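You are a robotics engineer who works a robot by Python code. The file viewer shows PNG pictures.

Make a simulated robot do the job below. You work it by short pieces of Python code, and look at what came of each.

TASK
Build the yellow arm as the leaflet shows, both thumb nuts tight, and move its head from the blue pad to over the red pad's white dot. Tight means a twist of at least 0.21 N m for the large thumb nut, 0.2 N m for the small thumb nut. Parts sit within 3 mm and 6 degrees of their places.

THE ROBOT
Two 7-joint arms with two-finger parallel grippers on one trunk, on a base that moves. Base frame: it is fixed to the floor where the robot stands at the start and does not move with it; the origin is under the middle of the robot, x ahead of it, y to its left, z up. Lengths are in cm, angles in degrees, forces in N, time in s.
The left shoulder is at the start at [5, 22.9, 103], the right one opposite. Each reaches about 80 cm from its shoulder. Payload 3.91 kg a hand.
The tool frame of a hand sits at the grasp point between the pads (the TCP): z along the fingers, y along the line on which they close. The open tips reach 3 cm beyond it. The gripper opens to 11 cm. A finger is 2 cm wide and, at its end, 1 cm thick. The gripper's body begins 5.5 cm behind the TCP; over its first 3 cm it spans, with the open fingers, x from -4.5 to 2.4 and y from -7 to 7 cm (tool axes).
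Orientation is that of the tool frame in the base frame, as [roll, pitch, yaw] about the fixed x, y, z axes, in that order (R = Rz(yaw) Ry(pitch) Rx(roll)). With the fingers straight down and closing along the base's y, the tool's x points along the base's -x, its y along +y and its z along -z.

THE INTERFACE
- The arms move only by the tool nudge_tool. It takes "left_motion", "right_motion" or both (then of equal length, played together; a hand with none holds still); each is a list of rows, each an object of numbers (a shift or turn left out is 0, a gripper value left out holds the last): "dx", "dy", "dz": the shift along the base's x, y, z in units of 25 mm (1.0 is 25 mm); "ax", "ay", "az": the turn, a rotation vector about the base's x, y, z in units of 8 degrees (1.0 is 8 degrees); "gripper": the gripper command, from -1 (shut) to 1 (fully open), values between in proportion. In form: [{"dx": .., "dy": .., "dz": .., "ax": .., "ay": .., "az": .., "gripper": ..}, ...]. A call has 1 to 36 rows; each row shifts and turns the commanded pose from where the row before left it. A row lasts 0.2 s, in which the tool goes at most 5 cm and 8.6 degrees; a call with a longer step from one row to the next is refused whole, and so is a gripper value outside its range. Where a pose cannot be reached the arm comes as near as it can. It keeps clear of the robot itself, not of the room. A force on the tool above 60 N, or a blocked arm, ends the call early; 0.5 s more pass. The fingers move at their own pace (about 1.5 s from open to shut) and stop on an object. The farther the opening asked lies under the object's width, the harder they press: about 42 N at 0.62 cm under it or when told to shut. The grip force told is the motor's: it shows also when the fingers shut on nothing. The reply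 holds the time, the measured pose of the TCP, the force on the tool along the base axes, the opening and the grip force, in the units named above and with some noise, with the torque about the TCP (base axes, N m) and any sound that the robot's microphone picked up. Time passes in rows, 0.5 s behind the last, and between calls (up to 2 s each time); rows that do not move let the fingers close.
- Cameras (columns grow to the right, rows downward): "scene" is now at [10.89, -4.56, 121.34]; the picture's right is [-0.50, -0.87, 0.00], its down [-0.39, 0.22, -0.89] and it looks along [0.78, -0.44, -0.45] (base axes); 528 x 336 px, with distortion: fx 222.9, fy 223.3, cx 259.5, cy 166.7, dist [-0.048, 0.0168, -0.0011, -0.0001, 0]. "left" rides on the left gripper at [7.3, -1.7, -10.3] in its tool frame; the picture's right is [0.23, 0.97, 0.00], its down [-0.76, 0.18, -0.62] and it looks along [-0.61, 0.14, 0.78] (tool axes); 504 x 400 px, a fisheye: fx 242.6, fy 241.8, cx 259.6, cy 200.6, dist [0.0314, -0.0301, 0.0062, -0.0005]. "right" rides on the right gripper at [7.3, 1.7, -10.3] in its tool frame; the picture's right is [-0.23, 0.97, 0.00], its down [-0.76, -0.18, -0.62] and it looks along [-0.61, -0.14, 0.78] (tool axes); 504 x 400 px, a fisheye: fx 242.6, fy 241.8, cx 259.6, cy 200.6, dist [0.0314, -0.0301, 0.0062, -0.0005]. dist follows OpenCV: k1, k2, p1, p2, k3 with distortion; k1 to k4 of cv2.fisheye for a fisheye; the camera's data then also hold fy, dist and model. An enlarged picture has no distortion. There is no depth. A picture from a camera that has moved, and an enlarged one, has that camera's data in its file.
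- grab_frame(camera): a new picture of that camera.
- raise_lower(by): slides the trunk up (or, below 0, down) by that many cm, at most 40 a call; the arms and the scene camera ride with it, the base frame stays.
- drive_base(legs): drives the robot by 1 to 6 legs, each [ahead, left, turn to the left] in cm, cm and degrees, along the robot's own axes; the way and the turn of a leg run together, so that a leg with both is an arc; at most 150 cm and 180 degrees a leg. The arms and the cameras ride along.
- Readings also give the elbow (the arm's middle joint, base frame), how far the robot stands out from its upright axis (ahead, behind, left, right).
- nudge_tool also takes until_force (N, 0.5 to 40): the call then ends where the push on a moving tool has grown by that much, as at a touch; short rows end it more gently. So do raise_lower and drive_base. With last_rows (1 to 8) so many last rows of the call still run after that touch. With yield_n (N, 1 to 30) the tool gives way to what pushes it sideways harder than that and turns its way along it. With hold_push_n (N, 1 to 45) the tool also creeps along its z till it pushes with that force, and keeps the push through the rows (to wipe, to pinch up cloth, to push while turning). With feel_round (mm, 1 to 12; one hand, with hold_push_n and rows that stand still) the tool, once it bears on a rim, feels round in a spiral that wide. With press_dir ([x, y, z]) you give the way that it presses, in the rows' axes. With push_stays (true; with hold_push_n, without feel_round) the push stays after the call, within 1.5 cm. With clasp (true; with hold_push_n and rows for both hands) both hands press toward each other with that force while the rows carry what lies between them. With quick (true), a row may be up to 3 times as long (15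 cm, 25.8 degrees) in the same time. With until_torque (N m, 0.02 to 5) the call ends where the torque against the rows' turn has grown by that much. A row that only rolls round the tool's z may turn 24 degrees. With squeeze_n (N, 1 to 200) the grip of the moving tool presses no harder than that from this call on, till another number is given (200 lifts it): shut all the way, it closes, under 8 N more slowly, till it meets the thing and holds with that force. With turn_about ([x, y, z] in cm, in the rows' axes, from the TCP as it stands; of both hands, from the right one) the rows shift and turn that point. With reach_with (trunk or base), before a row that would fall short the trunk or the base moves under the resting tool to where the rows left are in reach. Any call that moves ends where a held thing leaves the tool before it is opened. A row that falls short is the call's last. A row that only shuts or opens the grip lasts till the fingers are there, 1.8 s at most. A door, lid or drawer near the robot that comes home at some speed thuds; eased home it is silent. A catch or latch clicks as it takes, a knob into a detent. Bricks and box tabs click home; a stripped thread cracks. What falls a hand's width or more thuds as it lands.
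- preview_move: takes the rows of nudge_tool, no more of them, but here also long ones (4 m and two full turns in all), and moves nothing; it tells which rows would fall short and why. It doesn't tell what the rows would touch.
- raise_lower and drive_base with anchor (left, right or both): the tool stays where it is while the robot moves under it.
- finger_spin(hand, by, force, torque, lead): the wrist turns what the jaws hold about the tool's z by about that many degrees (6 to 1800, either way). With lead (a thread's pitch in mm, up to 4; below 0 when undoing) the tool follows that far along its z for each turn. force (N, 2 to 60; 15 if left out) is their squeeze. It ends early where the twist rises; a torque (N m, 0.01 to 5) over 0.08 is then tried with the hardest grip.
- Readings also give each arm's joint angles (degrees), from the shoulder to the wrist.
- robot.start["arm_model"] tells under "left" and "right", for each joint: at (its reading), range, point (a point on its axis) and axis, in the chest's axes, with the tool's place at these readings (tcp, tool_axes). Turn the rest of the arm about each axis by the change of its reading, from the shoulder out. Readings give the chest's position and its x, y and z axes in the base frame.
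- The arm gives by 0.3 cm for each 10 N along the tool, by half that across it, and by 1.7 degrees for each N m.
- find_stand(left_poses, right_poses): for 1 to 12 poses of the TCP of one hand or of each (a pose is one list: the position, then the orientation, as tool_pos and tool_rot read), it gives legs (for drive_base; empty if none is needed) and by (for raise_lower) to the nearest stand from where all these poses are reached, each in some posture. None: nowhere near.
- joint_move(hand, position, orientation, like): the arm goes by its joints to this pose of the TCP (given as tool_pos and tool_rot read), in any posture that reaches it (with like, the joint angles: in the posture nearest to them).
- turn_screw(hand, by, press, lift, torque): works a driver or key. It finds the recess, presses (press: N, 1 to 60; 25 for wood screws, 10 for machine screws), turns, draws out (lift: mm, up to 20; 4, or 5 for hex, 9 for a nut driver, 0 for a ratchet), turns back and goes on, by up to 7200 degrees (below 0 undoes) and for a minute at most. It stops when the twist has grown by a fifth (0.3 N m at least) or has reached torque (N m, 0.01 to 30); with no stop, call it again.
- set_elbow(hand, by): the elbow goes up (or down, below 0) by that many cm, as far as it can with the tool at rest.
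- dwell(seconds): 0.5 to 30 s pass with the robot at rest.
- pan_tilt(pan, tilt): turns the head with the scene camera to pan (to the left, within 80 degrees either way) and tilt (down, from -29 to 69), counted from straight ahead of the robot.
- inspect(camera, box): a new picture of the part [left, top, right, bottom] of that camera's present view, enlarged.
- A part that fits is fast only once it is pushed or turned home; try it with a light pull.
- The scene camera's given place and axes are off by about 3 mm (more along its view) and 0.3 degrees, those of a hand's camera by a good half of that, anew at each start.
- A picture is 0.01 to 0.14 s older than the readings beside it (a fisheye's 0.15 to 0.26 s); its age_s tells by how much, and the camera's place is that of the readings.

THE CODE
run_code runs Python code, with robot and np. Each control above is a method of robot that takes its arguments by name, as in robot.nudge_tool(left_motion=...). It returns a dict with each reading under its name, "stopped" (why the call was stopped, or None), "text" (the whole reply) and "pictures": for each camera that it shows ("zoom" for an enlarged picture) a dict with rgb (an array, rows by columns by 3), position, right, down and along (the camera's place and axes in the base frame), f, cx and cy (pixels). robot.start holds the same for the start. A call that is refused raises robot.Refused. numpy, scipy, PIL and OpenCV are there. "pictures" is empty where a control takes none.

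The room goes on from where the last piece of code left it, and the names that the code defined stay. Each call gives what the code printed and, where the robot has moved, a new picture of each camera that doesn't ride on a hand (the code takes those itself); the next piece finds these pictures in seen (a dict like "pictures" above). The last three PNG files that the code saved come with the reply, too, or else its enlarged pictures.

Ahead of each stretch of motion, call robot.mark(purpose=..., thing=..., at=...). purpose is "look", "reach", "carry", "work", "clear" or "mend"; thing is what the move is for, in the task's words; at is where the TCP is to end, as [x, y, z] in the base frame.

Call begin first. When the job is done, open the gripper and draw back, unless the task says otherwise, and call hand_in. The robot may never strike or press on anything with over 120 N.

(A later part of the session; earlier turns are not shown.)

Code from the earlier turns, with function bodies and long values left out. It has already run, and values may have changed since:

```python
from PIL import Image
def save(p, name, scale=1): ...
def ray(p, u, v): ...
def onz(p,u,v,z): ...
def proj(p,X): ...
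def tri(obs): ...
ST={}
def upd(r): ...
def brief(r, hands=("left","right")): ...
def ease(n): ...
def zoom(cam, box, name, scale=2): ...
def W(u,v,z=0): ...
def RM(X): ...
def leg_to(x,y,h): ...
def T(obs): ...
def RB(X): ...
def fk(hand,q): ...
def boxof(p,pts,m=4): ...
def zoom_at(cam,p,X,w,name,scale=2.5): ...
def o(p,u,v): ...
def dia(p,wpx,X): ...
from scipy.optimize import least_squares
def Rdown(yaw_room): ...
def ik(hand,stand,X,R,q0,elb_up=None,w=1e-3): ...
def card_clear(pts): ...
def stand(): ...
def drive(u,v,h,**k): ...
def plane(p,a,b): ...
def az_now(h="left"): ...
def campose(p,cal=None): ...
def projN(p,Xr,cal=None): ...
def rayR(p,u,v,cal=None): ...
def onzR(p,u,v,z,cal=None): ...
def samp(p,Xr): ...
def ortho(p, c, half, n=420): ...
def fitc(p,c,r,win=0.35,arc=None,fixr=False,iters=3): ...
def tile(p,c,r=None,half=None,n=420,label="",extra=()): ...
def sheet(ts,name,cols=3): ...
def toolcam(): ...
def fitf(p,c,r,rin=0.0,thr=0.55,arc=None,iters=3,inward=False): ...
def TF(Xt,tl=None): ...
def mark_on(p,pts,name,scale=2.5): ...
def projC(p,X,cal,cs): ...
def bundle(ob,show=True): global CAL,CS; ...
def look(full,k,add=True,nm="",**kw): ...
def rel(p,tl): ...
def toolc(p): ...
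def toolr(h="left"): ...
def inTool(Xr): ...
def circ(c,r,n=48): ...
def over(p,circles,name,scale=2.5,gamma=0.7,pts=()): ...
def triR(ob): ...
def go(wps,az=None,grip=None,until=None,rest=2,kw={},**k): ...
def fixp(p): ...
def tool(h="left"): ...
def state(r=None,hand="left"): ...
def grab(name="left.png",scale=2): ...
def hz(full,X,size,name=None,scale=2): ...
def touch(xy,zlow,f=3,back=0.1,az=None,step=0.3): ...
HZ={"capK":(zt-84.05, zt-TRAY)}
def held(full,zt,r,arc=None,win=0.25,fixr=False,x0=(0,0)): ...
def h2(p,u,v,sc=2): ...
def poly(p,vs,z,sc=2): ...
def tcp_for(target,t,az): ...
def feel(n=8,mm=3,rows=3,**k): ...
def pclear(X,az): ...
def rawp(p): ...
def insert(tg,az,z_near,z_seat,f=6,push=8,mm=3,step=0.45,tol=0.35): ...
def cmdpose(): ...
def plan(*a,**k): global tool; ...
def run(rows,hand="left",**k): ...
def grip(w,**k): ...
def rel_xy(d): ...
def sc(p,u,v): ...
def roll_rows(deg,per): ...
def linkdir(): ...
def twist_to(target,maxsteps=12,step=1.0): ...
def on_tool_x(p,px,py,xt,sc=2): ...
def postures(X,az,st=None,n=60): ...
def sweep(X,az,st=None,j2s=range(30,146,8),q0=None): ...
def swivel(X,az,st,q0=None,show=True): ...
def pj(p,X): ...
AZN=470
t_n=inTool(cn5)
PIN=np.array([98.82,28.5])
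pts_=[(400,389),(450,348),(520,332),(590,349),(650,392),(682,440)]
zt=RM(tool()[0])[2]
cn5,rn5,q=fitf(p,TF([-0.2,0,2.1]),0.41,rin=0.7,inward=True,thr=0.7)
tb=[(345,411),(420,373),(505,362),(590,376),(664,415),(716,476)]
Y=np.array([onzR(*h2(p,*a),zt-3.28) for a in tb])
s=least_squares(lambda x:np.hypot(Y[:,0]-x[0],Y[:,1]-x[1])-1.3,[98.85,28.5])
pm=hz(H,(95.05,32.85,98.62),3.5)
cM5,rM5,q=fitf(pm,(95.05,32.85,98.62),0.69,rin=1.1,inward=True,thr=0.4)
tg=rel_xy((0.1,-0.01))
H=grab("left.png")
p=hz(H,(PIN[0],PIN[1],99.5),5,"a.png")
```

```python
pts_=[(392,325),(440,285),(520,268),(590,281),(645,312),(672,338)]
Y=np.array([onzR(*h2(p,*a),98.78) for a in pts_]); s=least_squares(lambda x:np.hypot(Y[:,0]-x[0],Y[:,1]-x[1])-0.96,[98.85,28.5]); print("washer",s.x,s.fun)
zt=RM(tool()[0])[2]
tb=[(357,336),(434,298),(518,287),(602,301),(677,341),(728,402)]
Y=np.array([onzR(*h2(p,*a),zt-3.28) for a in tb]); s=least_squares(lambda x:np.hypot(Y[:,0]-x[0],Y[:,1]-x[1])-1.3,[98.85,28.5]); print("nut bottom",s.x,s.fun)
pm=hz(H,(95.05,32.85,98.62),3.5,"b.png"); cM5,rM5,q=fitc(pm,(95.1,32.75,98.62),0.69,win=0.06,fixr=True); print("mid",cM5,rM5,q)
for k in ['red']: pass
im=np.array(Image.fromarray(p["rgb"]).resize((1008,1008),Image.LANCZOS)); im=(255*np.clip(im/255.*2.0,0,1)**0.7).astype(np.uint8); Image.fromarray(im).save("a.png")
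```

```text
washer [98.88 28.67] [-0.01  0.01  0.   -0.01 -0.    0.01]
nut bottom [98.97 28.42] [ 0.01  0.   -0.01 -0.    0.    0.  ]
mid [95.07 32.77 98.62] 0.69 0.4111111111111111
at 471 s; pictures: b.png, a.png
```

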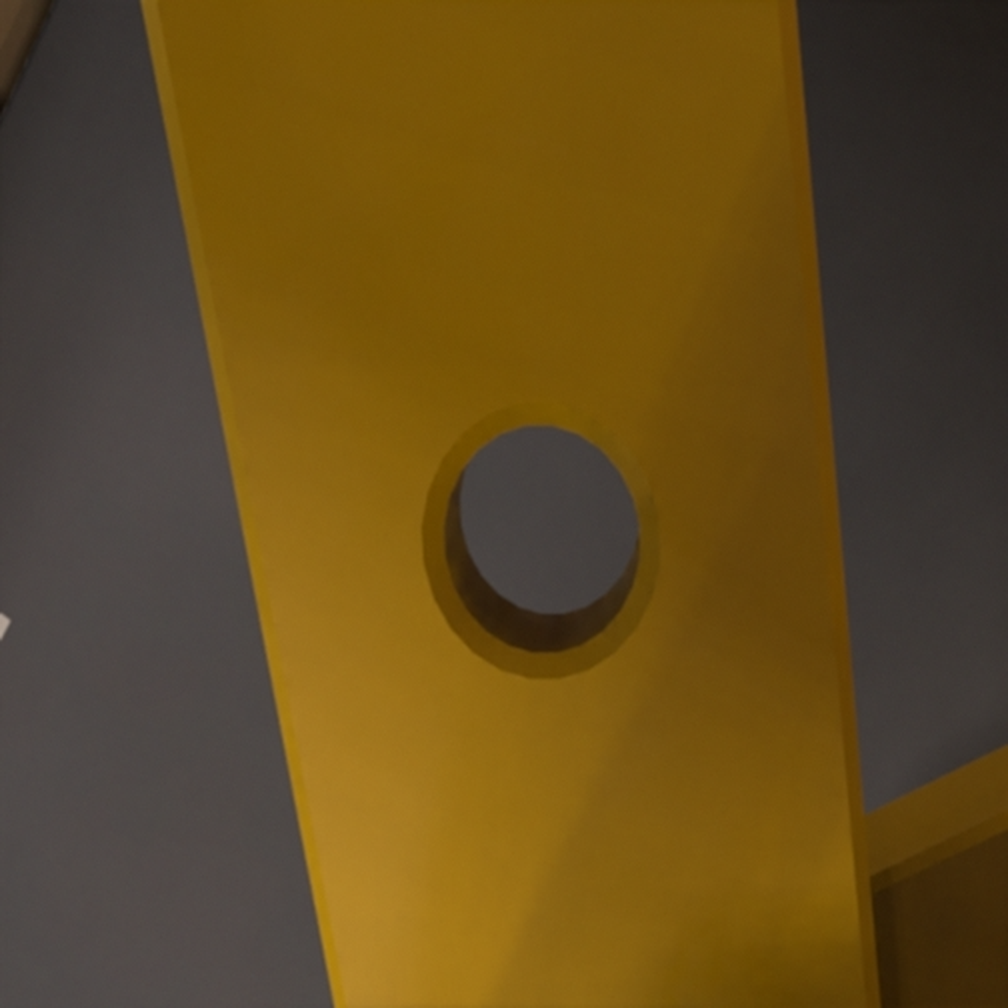

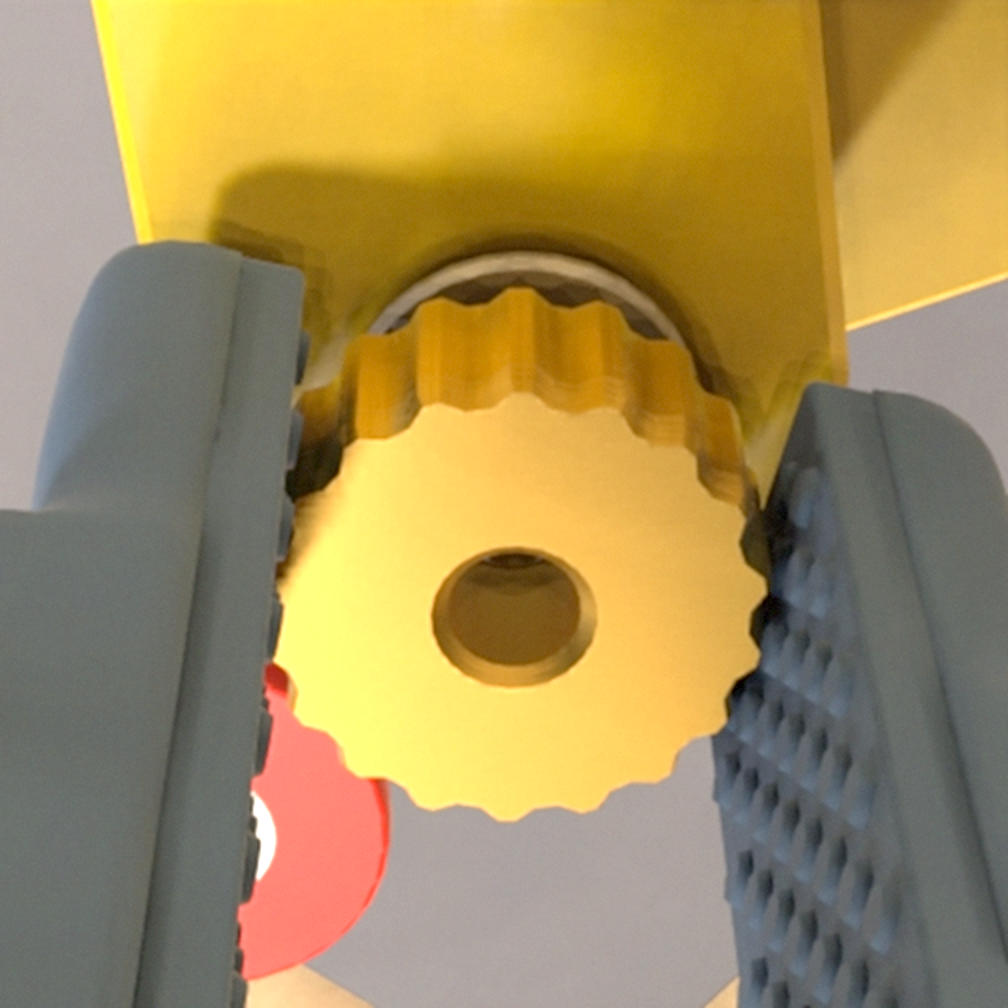

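```python
x=poly(pm,[(421,535),(440,455),(540,400),(660,520),(645,615),(600,665),(545,680),(480,660),(440,610)],98.62)
e=np.array([np.cos(np.radians(130.7)),np.sin(np.radians(130.7))]); print("pin from mid",x[:2]-5.77*e)
L=[onzR(*h2(pm,*a),98.5) for a in [(142,0),(331,1007),(797,0),(874,1007)]]; print(np.array(L))
L2=[onzR(*h2(p,*a),98.5) for a in [(92,0),(139,240),(820,0),(849,360)]]; print(np.array(L2))
n=np.array([-e[1],e[0]])
for Y in L+L2: print(round((Y[:2]-x[:2])@e,2),round((Y[:2]-x[:2])@n,2))
H=grab("left.png"); p2=hz(H,(PIN[0],PIN[1]+0.8,99),3,None)
im=np.array(Image.fromarray(p2["rgb"]).resize((1008,1008),Image.LANCZOS)); im=(255*np.clip(im/255.*1.6,0,1)**0.7).astype(np.uint8); Image.fromarray(im).save("a.png")
```

```text
[95.07 33.    0.7 ] [-151.   175.   121.9   43.2    2.4  -28.7  -56.8  -89.9 -118.4] [0.7  0.71 0.7  0.7  0.7  0.71 0.7  0.71 0.69]
pin from mid [98.84 28.63]
[[92.1  33.93 98.5 ]
 [95.28 29.95 98.5 ]
 [94.92 35.77 98.5 ]
 [98.32 31.93 98.5 ]]
[[ 95.77  29.39  98.5 ]
 [ 96.6   28.37  98.5 ]
 [ 98.87  31.4   98.5 ]
 [100.23  29.89  98.5 ]]
2.64 1.65
-2.45 1.83
2.19 -1.69
-2.94 -1.76
-3.2 1.83
-4.51 1.86
-3.69 -1.83
-5.73 -1.88
at 471 s; pictures: left.png, a.png
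```

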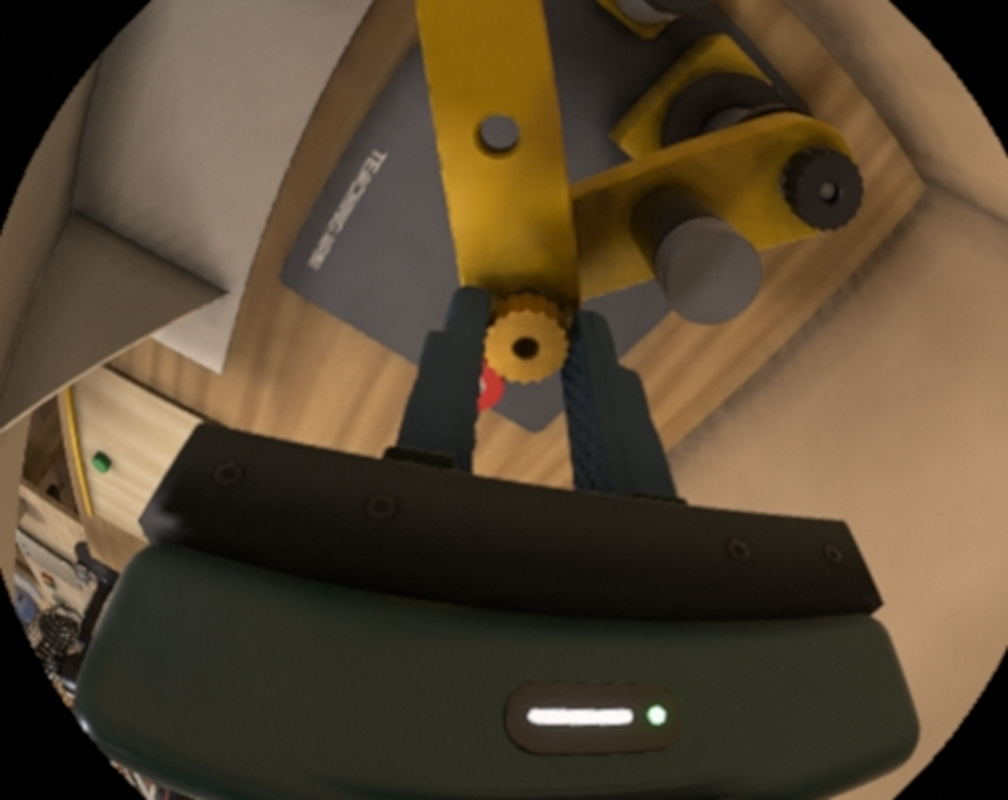

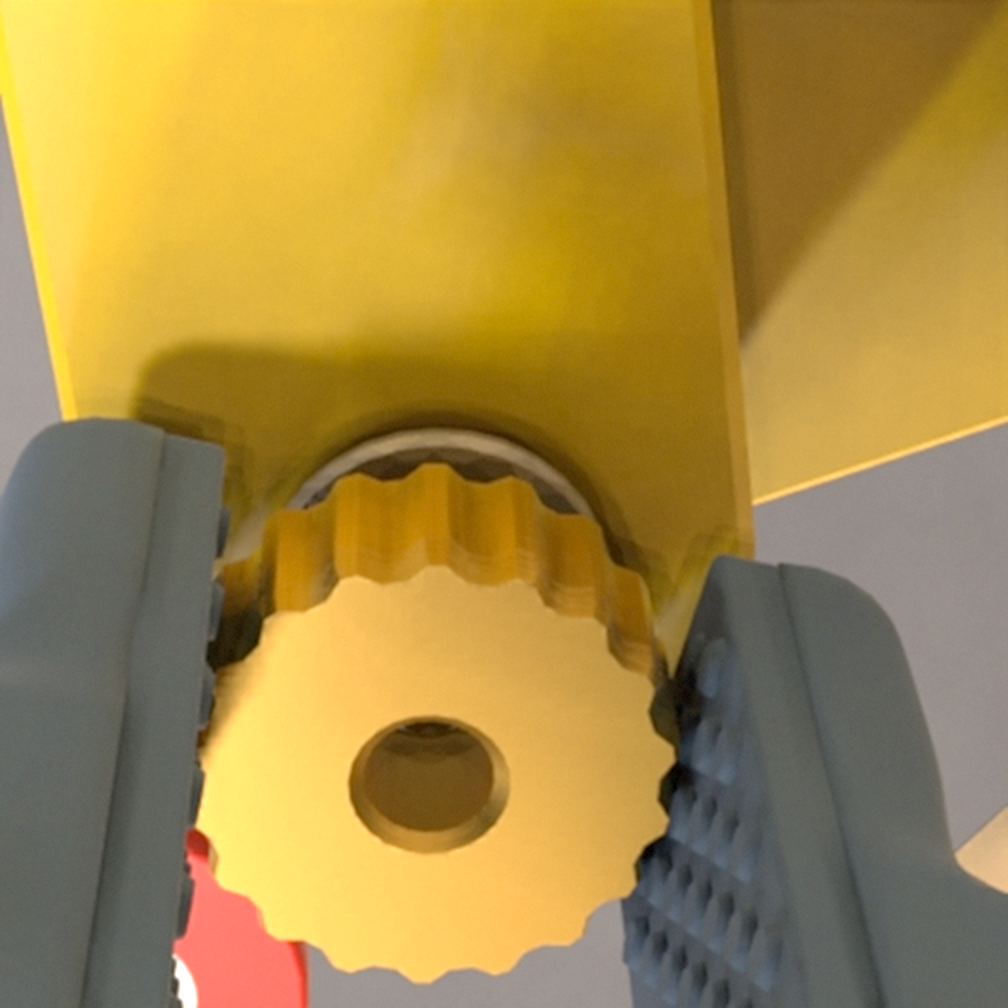

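```python
HZ['nutS']=(1.82,3.28)
cn5,rn5,q=fitf(p2,TF([-0.05,0,1.82]),0.41,rin=0.7,inward=True,thr=0.7); print("nut top",cn5,inTool(cn5),rn5,q)
c=RM(tool()[0])
robot.mark(purpose="work",thing="small thumb nut",at=list(W(c[0],c[1],102.06)))
r=run([{"dx":0.0}]*3+roll_rows(255,15),hold_push_n=3,until_torque=0.1)
print("nut bottom",RM(tool()[0])[2]-3.28)
H=grab("left.png")
```

```text
nut top [ 98.85  28.58 100.62] [-0.06 -0.01  1.82] 0.4126511441495463 0.5222222222222223
t 475.0 tcp [ 98.78  28.47 102.42] az -145.4 tilt 0.0 w 2.51 g 41.7 F [-3.1  -3.55  2.2 ] M [ 0.03 -0.04 -0.01]
    j [86.8, 130.5, -103.3, 64.8, -81.2, 76.7, -149.9] elb [ 69.7  24.2 128. ] card 17.0 stand [ 33.9 -10.2 -62.1 127.4]
  >> left joints allow a turn about the tool's z of: [20.0, -330.0]
  >> stops so far: 1
nut bottom 99.14
at 475 s; pictures: scene, left.png
```

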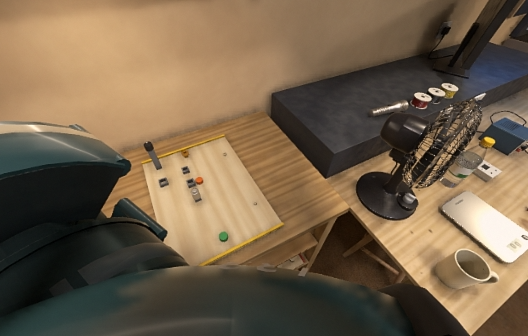

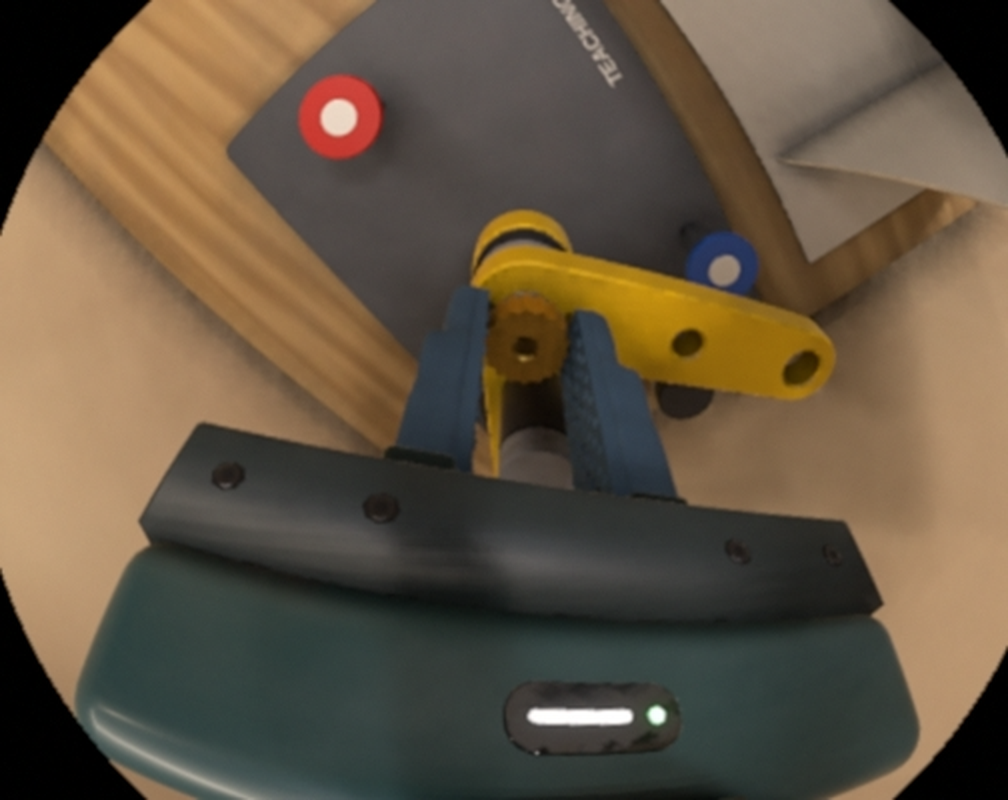

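```python
def stroke(deg=300,fix=(0,0),tq=0.08,per=12,back=None):
    back=deg if back is None else back
    d=W(fix[0],fix[1],0.06)/2.5
    run([{"gripper":3.5/5.5-1},{"dx":float(d[0]),"dy":float(d[1]),"dz":float(d[2])}]+roll_rows(-back,23.5)+[{"dx":0.0},{"gripper":-1.0}])
    r=run(roll_rows(deg,per),hold_push_n=2,until_torque=tq)
    print("   == nut bottom %.2f"%(RM(tool()[0])[2]-3.28)); return r
r=stroke(300,fix=(-0.04,-0.05))
H=grab("left.png"); p=hz(H,TF([0,0,2]),4,"a.png")
```

```text
t 480.1 tcp [ 98.69  28.45 102.2 ] az 155.2 tilt 0.2 w 2.48 g 41.7 F [-0.89 -1.21  0.2 ] M [-0.06  0.02  0.04]
    j [61.4, 125.4, -110.3, 64.4, -51.7, 61.2, 143.1] elb [ 72.8  21.3 134.7] card 20.0 stand [ 33.9 -10.2 -62.1 127.3]
  >> left joints allow a turn about the tool's z of: [320.0, -70.0]
  >> stops so far: 1
t 485.6 tcp [ 98.85  28.51 102.06] az -144.9 tilt 0.4 w 2.48 g 41.9 F [-0.07 -2.53 -0.1 ] M [-0.04 -0.01  0.  ]
    j [81.7, 129.3, -105.5, 64.5, -75.1, 73.0, -150.5] elb [ 70.3  23.8 129.4] card 17.6 stand [ 33.9 -10.2 -62.1 127.3]
  >> left joints allow a turn about the tool's z of: [20.0, -360.0]
  >> stops so far: 1
   == nut bottom 98.78
at 486 s; pictures: scene, left.png, a.png
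```

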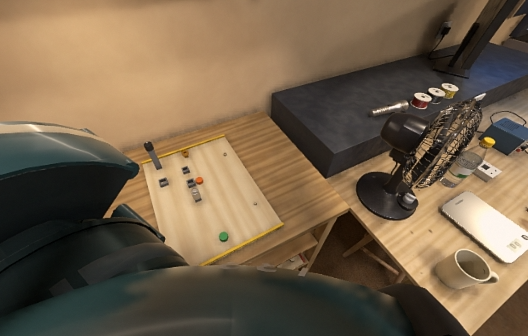

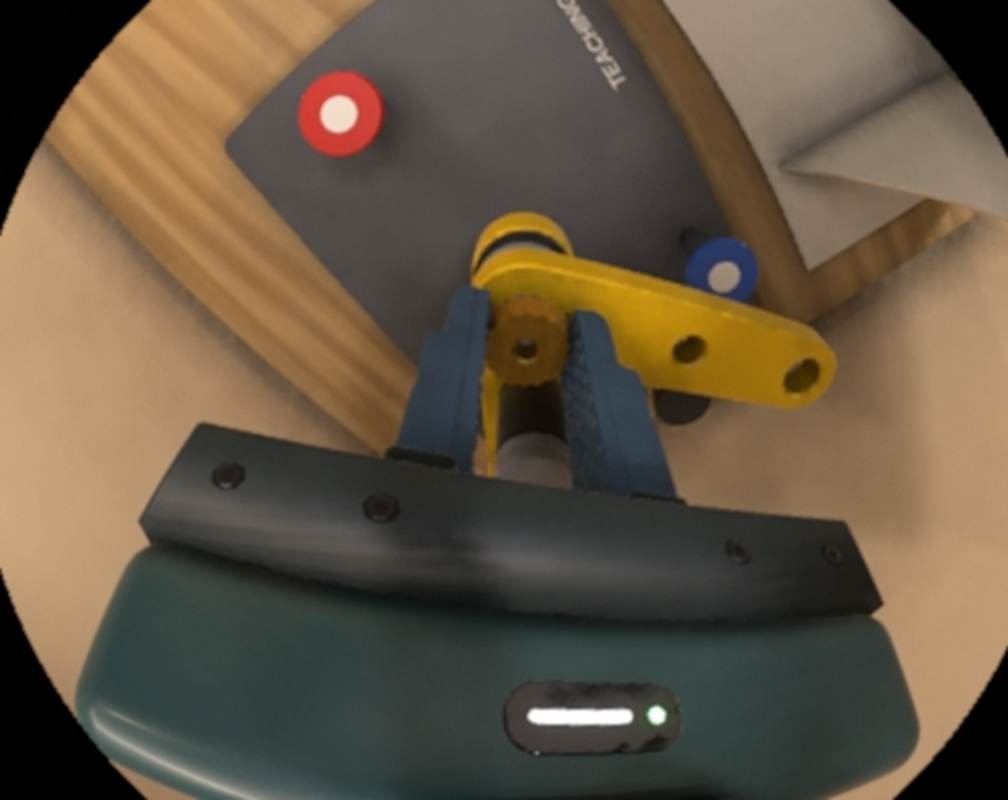

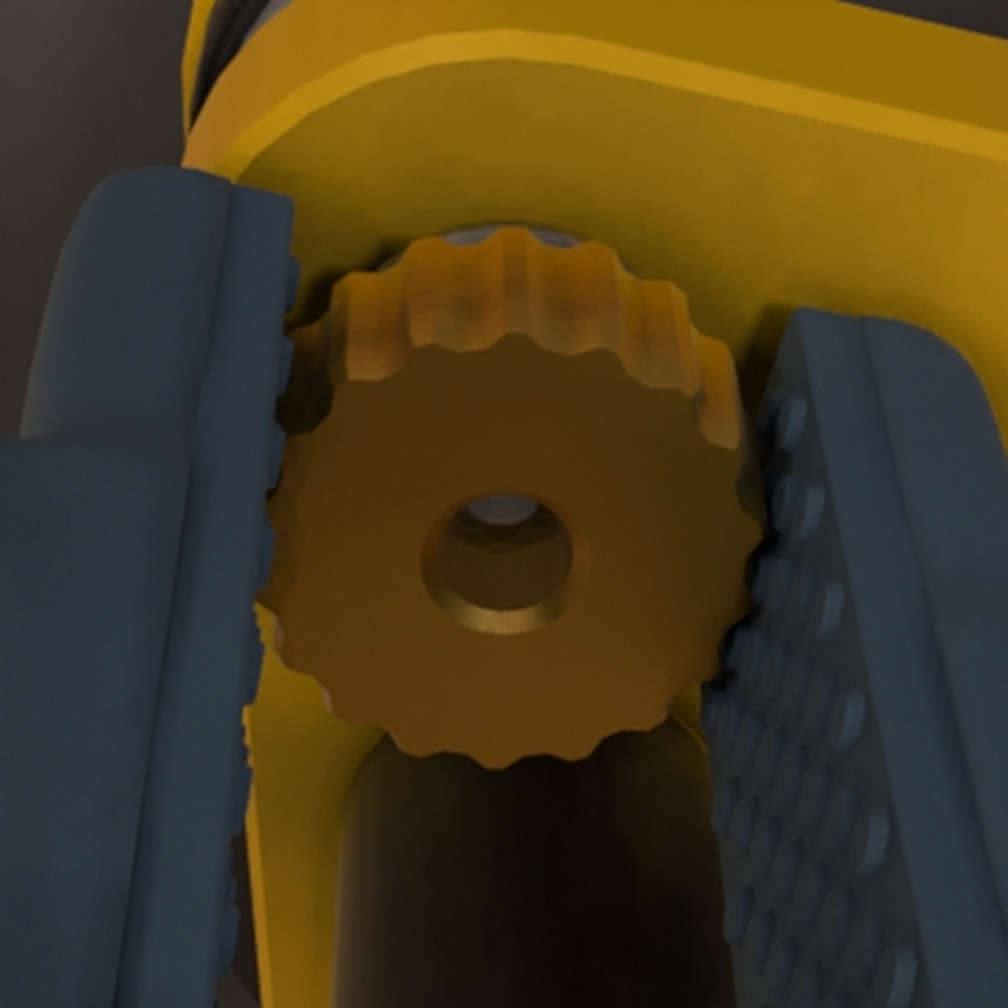

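```python
def stroke(deg=300,tq=0.08,per=12,back=None,xy=(98.8,28.45),z=102.3):
    back=deg if back is None else back
    c=RM(tool()[0]); F=RM(ST['left_wrist_force'])
    d=W(0.012*F[0],0.012*F[1],z-c[2])/2.5
    run([{"gripper":3.5/5.5-1},{"dx":float(d[0]),"dy":float(d[1]),"dz":float(d[2])}]+roll_rows(-back,23.5)+[{"dx":0.0},{"gripper":-1.0}])
    r=run(roll_rows(deg,per),hold_push_n=2,until_torque=tq)
    return r
for i in range(2):
    r=stroke(300)
    if r["stopped"]: break
H=grab("left.png"); p=hz(H,TF([0,0,2]),4,"a.png")
```

```text
t 489.8 tcp [ 98.82  28.53 102.18] az 155.4 tilt 0.5 w 2.48 g 41.9 F [ 0.43 -0.39 -0.6 ] M [-0.05  0.03  0.01]
    j [43.6, 121.4, -112.8, 64.2, -29.1, 54.2, 133.2] elb [ 76.   18.5 137.5] card 21.3 stand [ 33.9 -10.2 -62.1 127.6]
  >> left joints allow a turn about the tool's z of: [320.0, -70.0]
  >> stops so far: 1
t 495.3 tcp [ 98.71  28.47 102.17] az -145.2 tilt 0.1 w 2.48 g 42.6 F [ 0.77 -1.86  2.8 ] M [-0.03  0.    0.07]
    j [77.4, 128.5, -106.9, 64.5, -70.3, 69.9, -151.7] elb [ 70.9  23.4 130.9] card 18.3 stand [ 33.9 -10.2 -62.1 127.6]
  >> left joints allow a turn about the tool's z of: [20.0, -360.0]
  >> stops so far: 1
t 499.6 tcp [ 98.68  28.52 102.2 ] az 155.1 tilt 0.2 w 2.51 g 42.1 F [ 0.71  0.42 -0.4 ] M [ 0.03 -0.03  0.03]
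    j [30.5, 118.5, -113.1, 64.6, -12.5, 50.9, 124.4] elb [ 78.2  15.7 138.9] card 21.6 stand [ 33.9 -10.2 -62.1 127.6]
  >> left joints allow a turn about the tool's z of: [320.0, -70.0]
  >> stops so far: 1
t 505.1 tcp [ 98.75  28.5  102.06] az -144.6 tilt 0.2 w 2.51 g 42.3 F [-0.34  0.42  0.  ] M [-0.   -0.05  0.05]
    j [73.6, 127.9, -108.3, 64.9, -65.9, 67.0, -152.1] elb [ 71.4  23.  131.9] card 18.6 stand [ 33.9 -10.2 -62.1 127.6]
  >> left joints allow a turn about the tool's z of: [20.0, -360.0]
  >> stops so far: 1
at 505 s; pictures: scene, left.png, a.png
```

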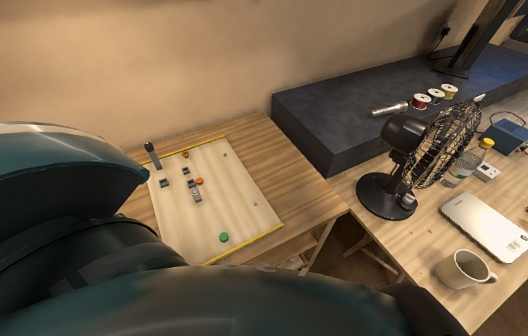

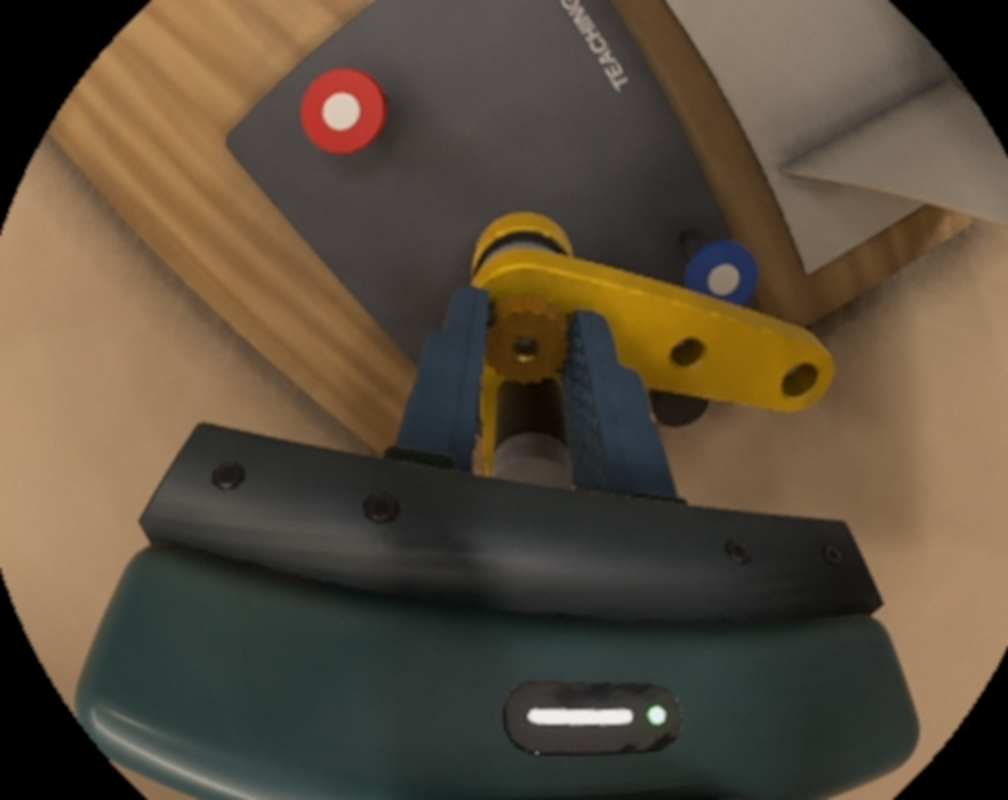

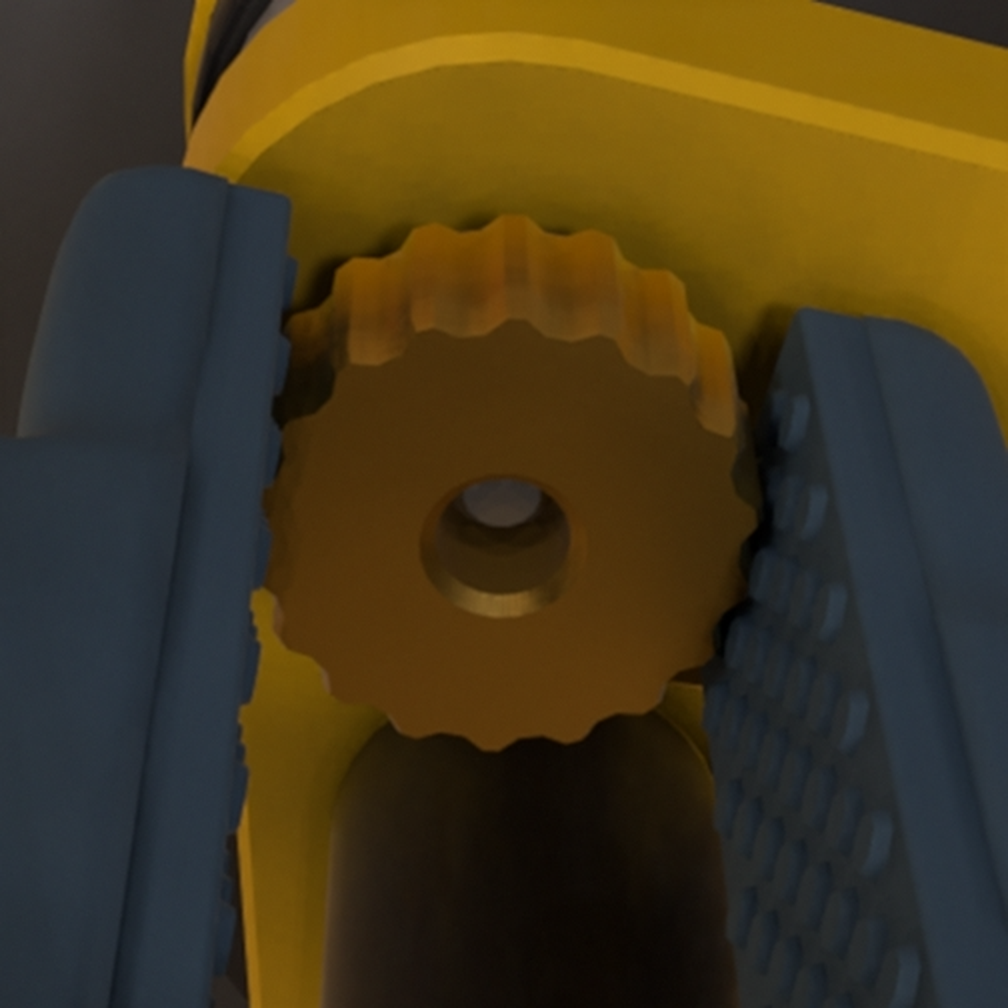

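```python
r=stroke(270,per=9)
H=grab("left.png"); p=hz(H,TF([0,0,2]),4,"a.png")
```

```text
t 509.1 tcp [ 98.72  28.5  102.29] az 125.2 tilt 0.3 w 2.49 g 42.0 F [ 0.21 -0.35 -0.3 ] M [ 0.04 -0.05 -0.04]
    j [27.5, 118.3, -112.8, 65.1, -9.1, 50.0, 92.7] elb [ 78.3  15.3 138.9] card 21.7 stand [ 33.9 -10.2 -62.1 127.6]
  >> left joints allow a turn about the tool's z of: [290.0, -100.0]
  >> stops so far: 1
t 517.1 tcp [ 98.85  28.42 102.16] az -96.6 tilt 0.3 w 2.49 g 42.0 F [ 1.33 -0.95  0.5 ] M [-0.01  0.03 -0.03]
    j [65.1, 126.1, -110.0, 64.8, -55.9, 62.4, -107.0] elb [ 72.6  22.3 134.1] card 19.6 stand [ 33.9 -10.2 -62.1 127.6]
  >> left joints allow a turn about the tool's z of: [70.0, -320.0]
  >> stops so far: 1
  >> stopped in row 26 (left hand): the torque grew by the amount asked; the commanded pose is now the measured one
at 517 s; pictures: scene, left.png, a.png
```

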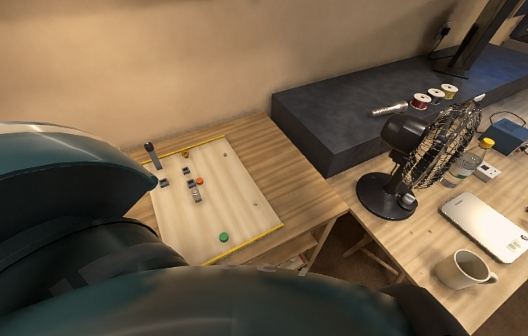

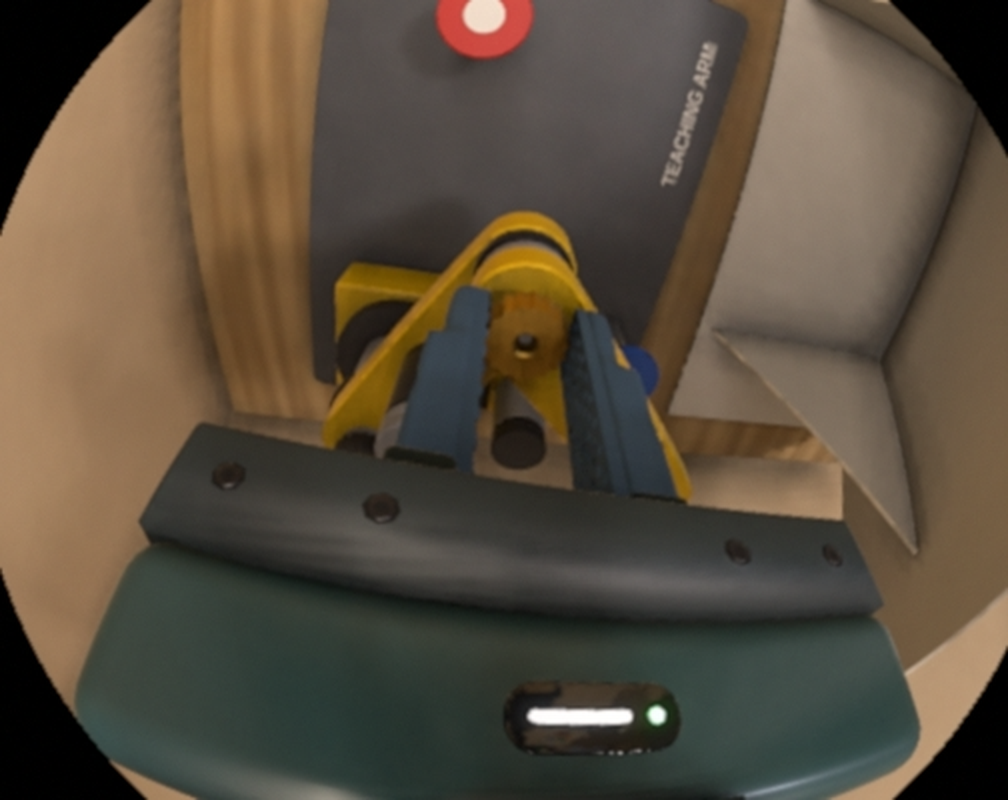

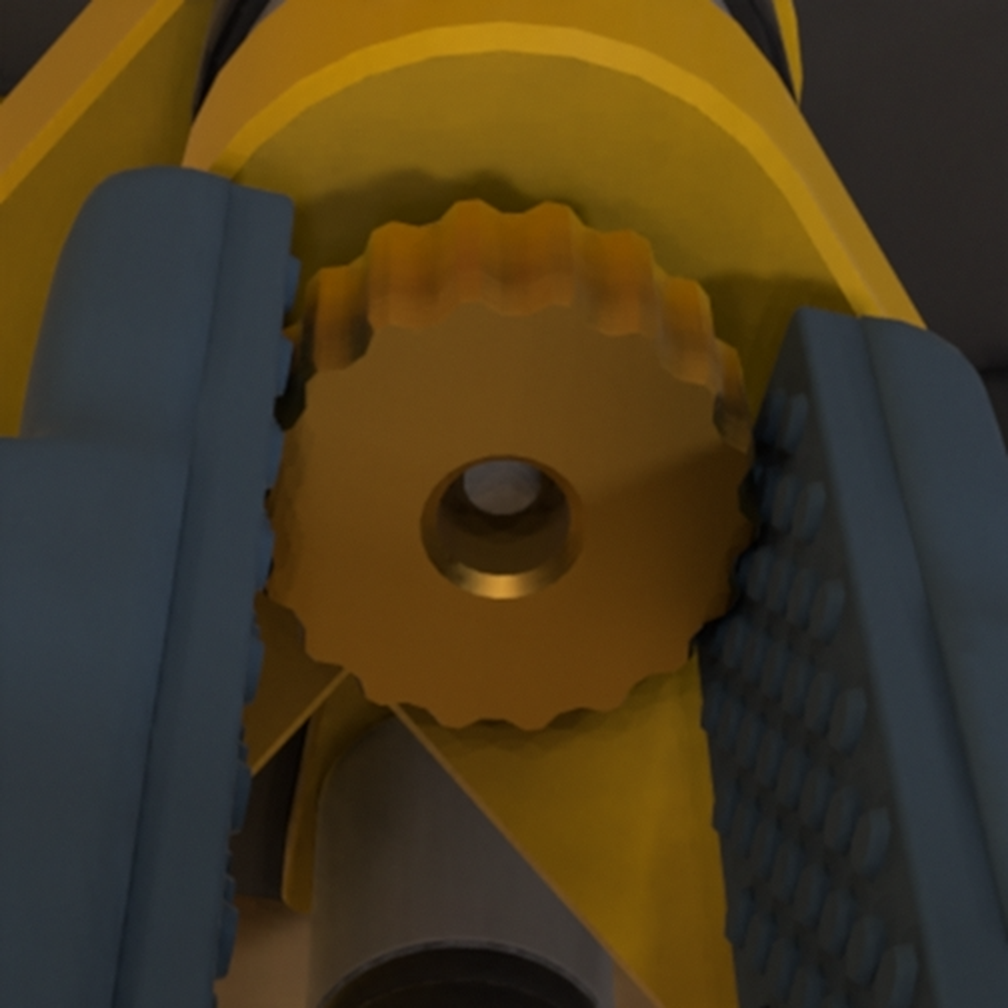

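```python
a=onzR(*h2(p,395,706),98.6); b=onzR(*h2(p,650,985),98.6); d=b-a; print("link 2 edge",np.degrees(np.arctan2(d[1],d[0])))
r=run(roll_rows(30,2.5),until_torque=0.22)
r=upd(robot.dwell(seconds=0.5)); state(r)
H=grab("left.png"); p=hz(H,TF([0,0,2]),4,"a.png")
```

```text
link 2 edge 132.7239475756492
t 519.7 tcp [ 98.82  28.44 102.16] az -126.2 tilt 0.4 w 2.49 g 41.8 F [-1.52 -2.24 -0.5 ] M [-0.   -0.06  0.13]
    j [68.6, 126.8, -109.4, 64.5, -59.8, 64.4, -135.6] elb [ 71.9  22.7 133.3] card 19.3 stand [ 33.9 -10.2 -62.1 127.6]
  >> left joints allow a turn about the tool's z of: [40.0, -350.0]
  >> stops so far: 1
t 520.2 tcp [ 98.82  28.44 102.16] az -126.4 tilt 0.4 w 2.49 g 41.8 F [-2.27 -2.15  0.1 ] M [-0.02 -0.05  0.06]
    j [68.7, 126.8, -109.4, 64.5, -59.8, 64.4, -135.8] elb [ 71.9  22.7 133.3] card 19.3 stand [ 33.9 -10.2 -62.1 127.6]
  >> stops so far: 1
at 520 s; pictures: scene, left.png, a.png
```

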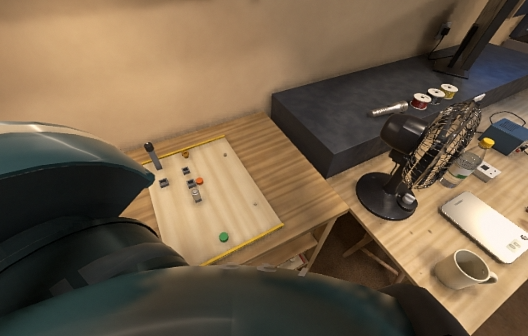

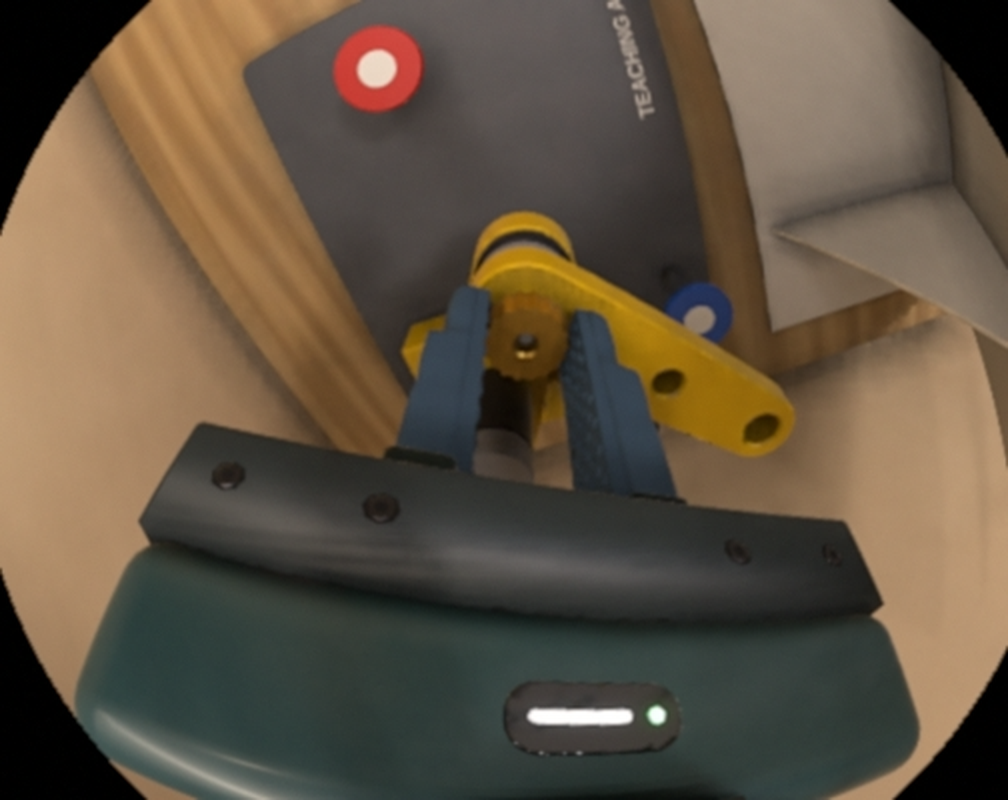

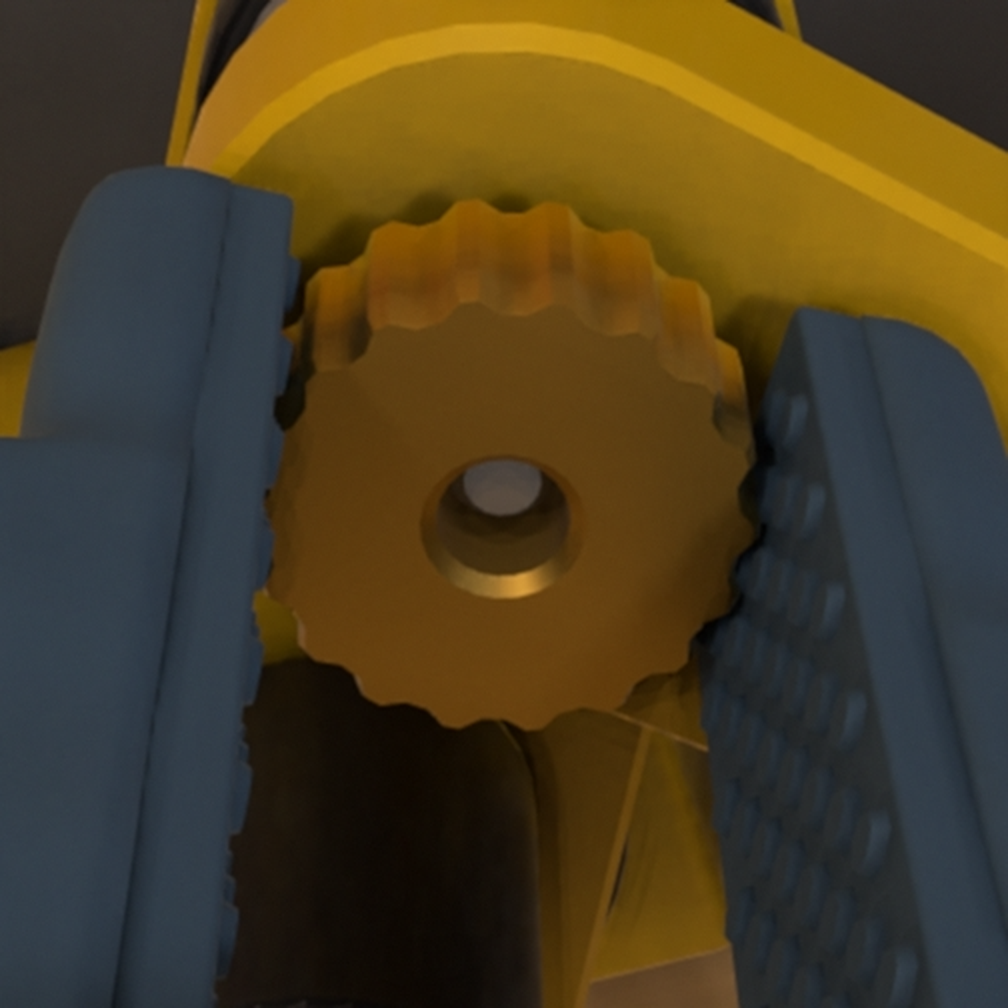

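```python
def l2dir(H,m,e_):
    a=onzR(*h2(H,*m),98.62); b=onzR(*h2(H,*e_),98.62); n=TF([0,0,3]); d=b-n; print("mid",a,"end",b,"dir %.1f"%np.degrees(np.arctan2(d[1],d[0])))
l2dir(H,(668,381),(762,428))
print([l for l in r["text"].splitlines() if 'moment' in l or 'mean' in l])
```

```text
mid [95.12 32.63 98.62] end [91.82 36.56 98.62] dir 130.7
['left_mean force: [-2.59, -1.41, 0.0]', 'left_moment: [-0.03, -0.04, 0.06]', 'right_mean force: [-0.21, -0.05, -0.08]', 'right_moment: [-0.01, 0.01, 0.0]']
at 520 s; pictures: none, as the robot has not moved
```

```python
c=RM(tool()[0]); F=RM(ST['left_wrist_force']); d=W(0.012*F[0],0.012*F[1],102.2-c[2])/2.5
r=run([{"gripper":3.5/5.5-1},{"dx":float(d[0]),"dy":float(d[1]),"dz":float(d[2])}]+roll_rows(-100,20)+[{"dx":0.0},{"gripper":-1.0}])
r=run(roll_rows(60,3),until_torque=0.24)
H=grab("left.png")
```

```text
t 522.8 tcp [ 98.8   28.53 102.2 ] az -26.3 tilt 0.3 w 2.47 g 42.3 F [-0.3   0.64 -0.1 ] M [ 0.03 -0.02  0.02]
    j [53.7, 123.5, -111.8, 64.3, -42.0, 57.5, -42.4] elb [ 74.3  20.2 136.3] card 20.7 stand [ 33.9 -10.2 -62.1 127.6]
  >> left joints allow a turn about the tool's z of: [140.0, -250.0]
  >> stops so far: 1
t 529.4 tcp [ 98.77  28.51 102.18] az -85.4 tilt 0.3 w 2.46 g 42.1 F [0.94 1.02 0.9 ] M [-0.01 -0.   -0.06]
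    j [63.8, 125.7, -110.2, 64.5, -54.3, 62.1, -96.5] elb [ 72.5  21.9 134.2] card 19.9 stand [ 33.9 -10.2 -62.1 127.6]
  >> left joints allow a turn about the tool's z of: [80.0, -310.0]
  >> stops so far: 1
  >> stopped in row 20 (left hand): the torque grew by the amount asked; the commanded pose is now the measured one
at 529 s; pictures: scene, left.png
```

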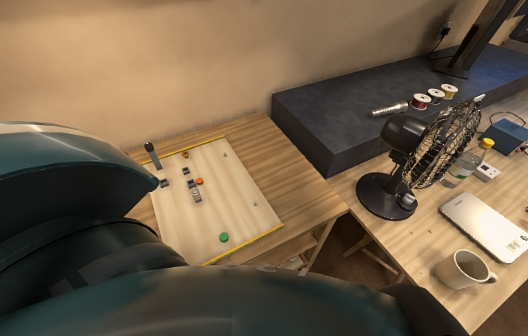

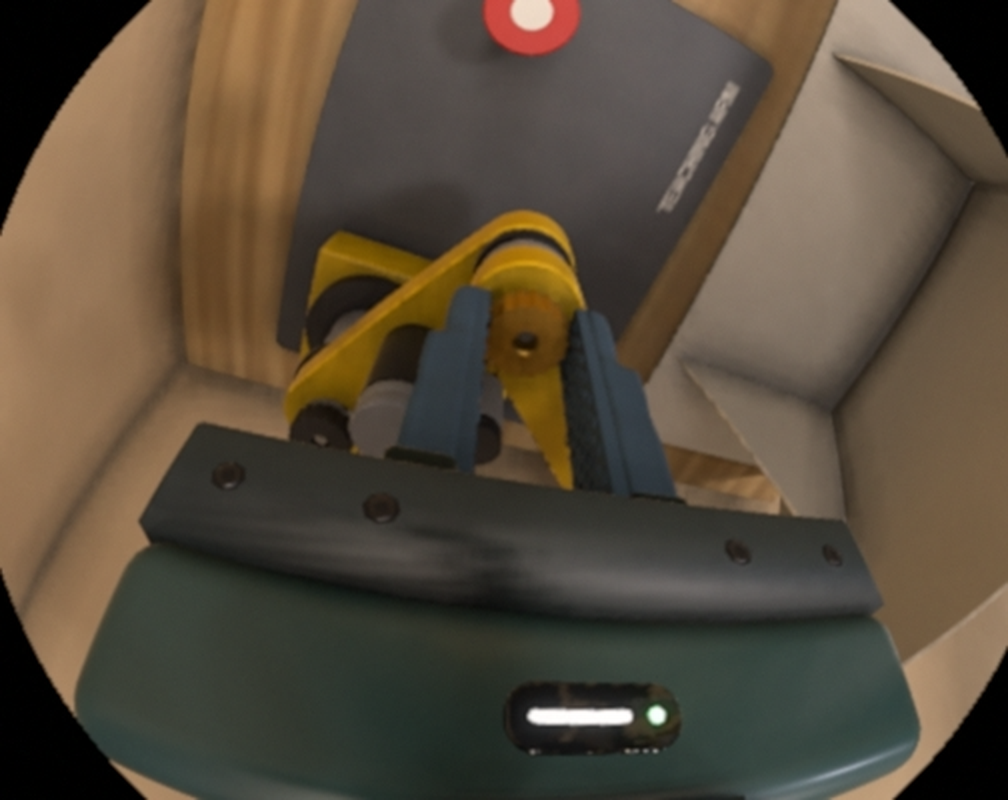

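```python
r=twist_to(0.26,maxsteps=10,step=1.5)
ms=[]
for i in range(4):
    rr_=robot.grab_frame(camera="left"); 
    if 'left_moment' in rr_: ms.append(rr_['left_moment'][2])
print(ms)
state(r)
H=grab("left.png"); p=hz(H,(96.5,31.2,98.62),8,"a.png")
```

```text
az -86.0 Mz 0.23 []
  az -87.7 Mz 0.22 []
  az -89.0 Mz 0.25 []
  az -90.6 Mz 0.23 []
  az -92.0 Mz 0.22 []
  az -93.7 Mz 0.26 []
[]
t 532.4 tcp [ 98.76  28.5  102.18] az -93.7 tilt 0.4 w 2.46 g 42.1 F [2.28 1.11 0.9 ] M [0.02 0.03 0.26]
    j [64.6, 125.9, -109.9, 64.6, -55.7, 62.6, -104.2] elb [ 72.4  21.8 134.2] card 19.8 stand [ 33.9 -10.2 -62.1 127.6]
  >> left joints allow a turn about the tool's z of: [70.0, -320.0]
  >> stops so far: 1
at 532 s; pictures: scene, left.png, a.png
```

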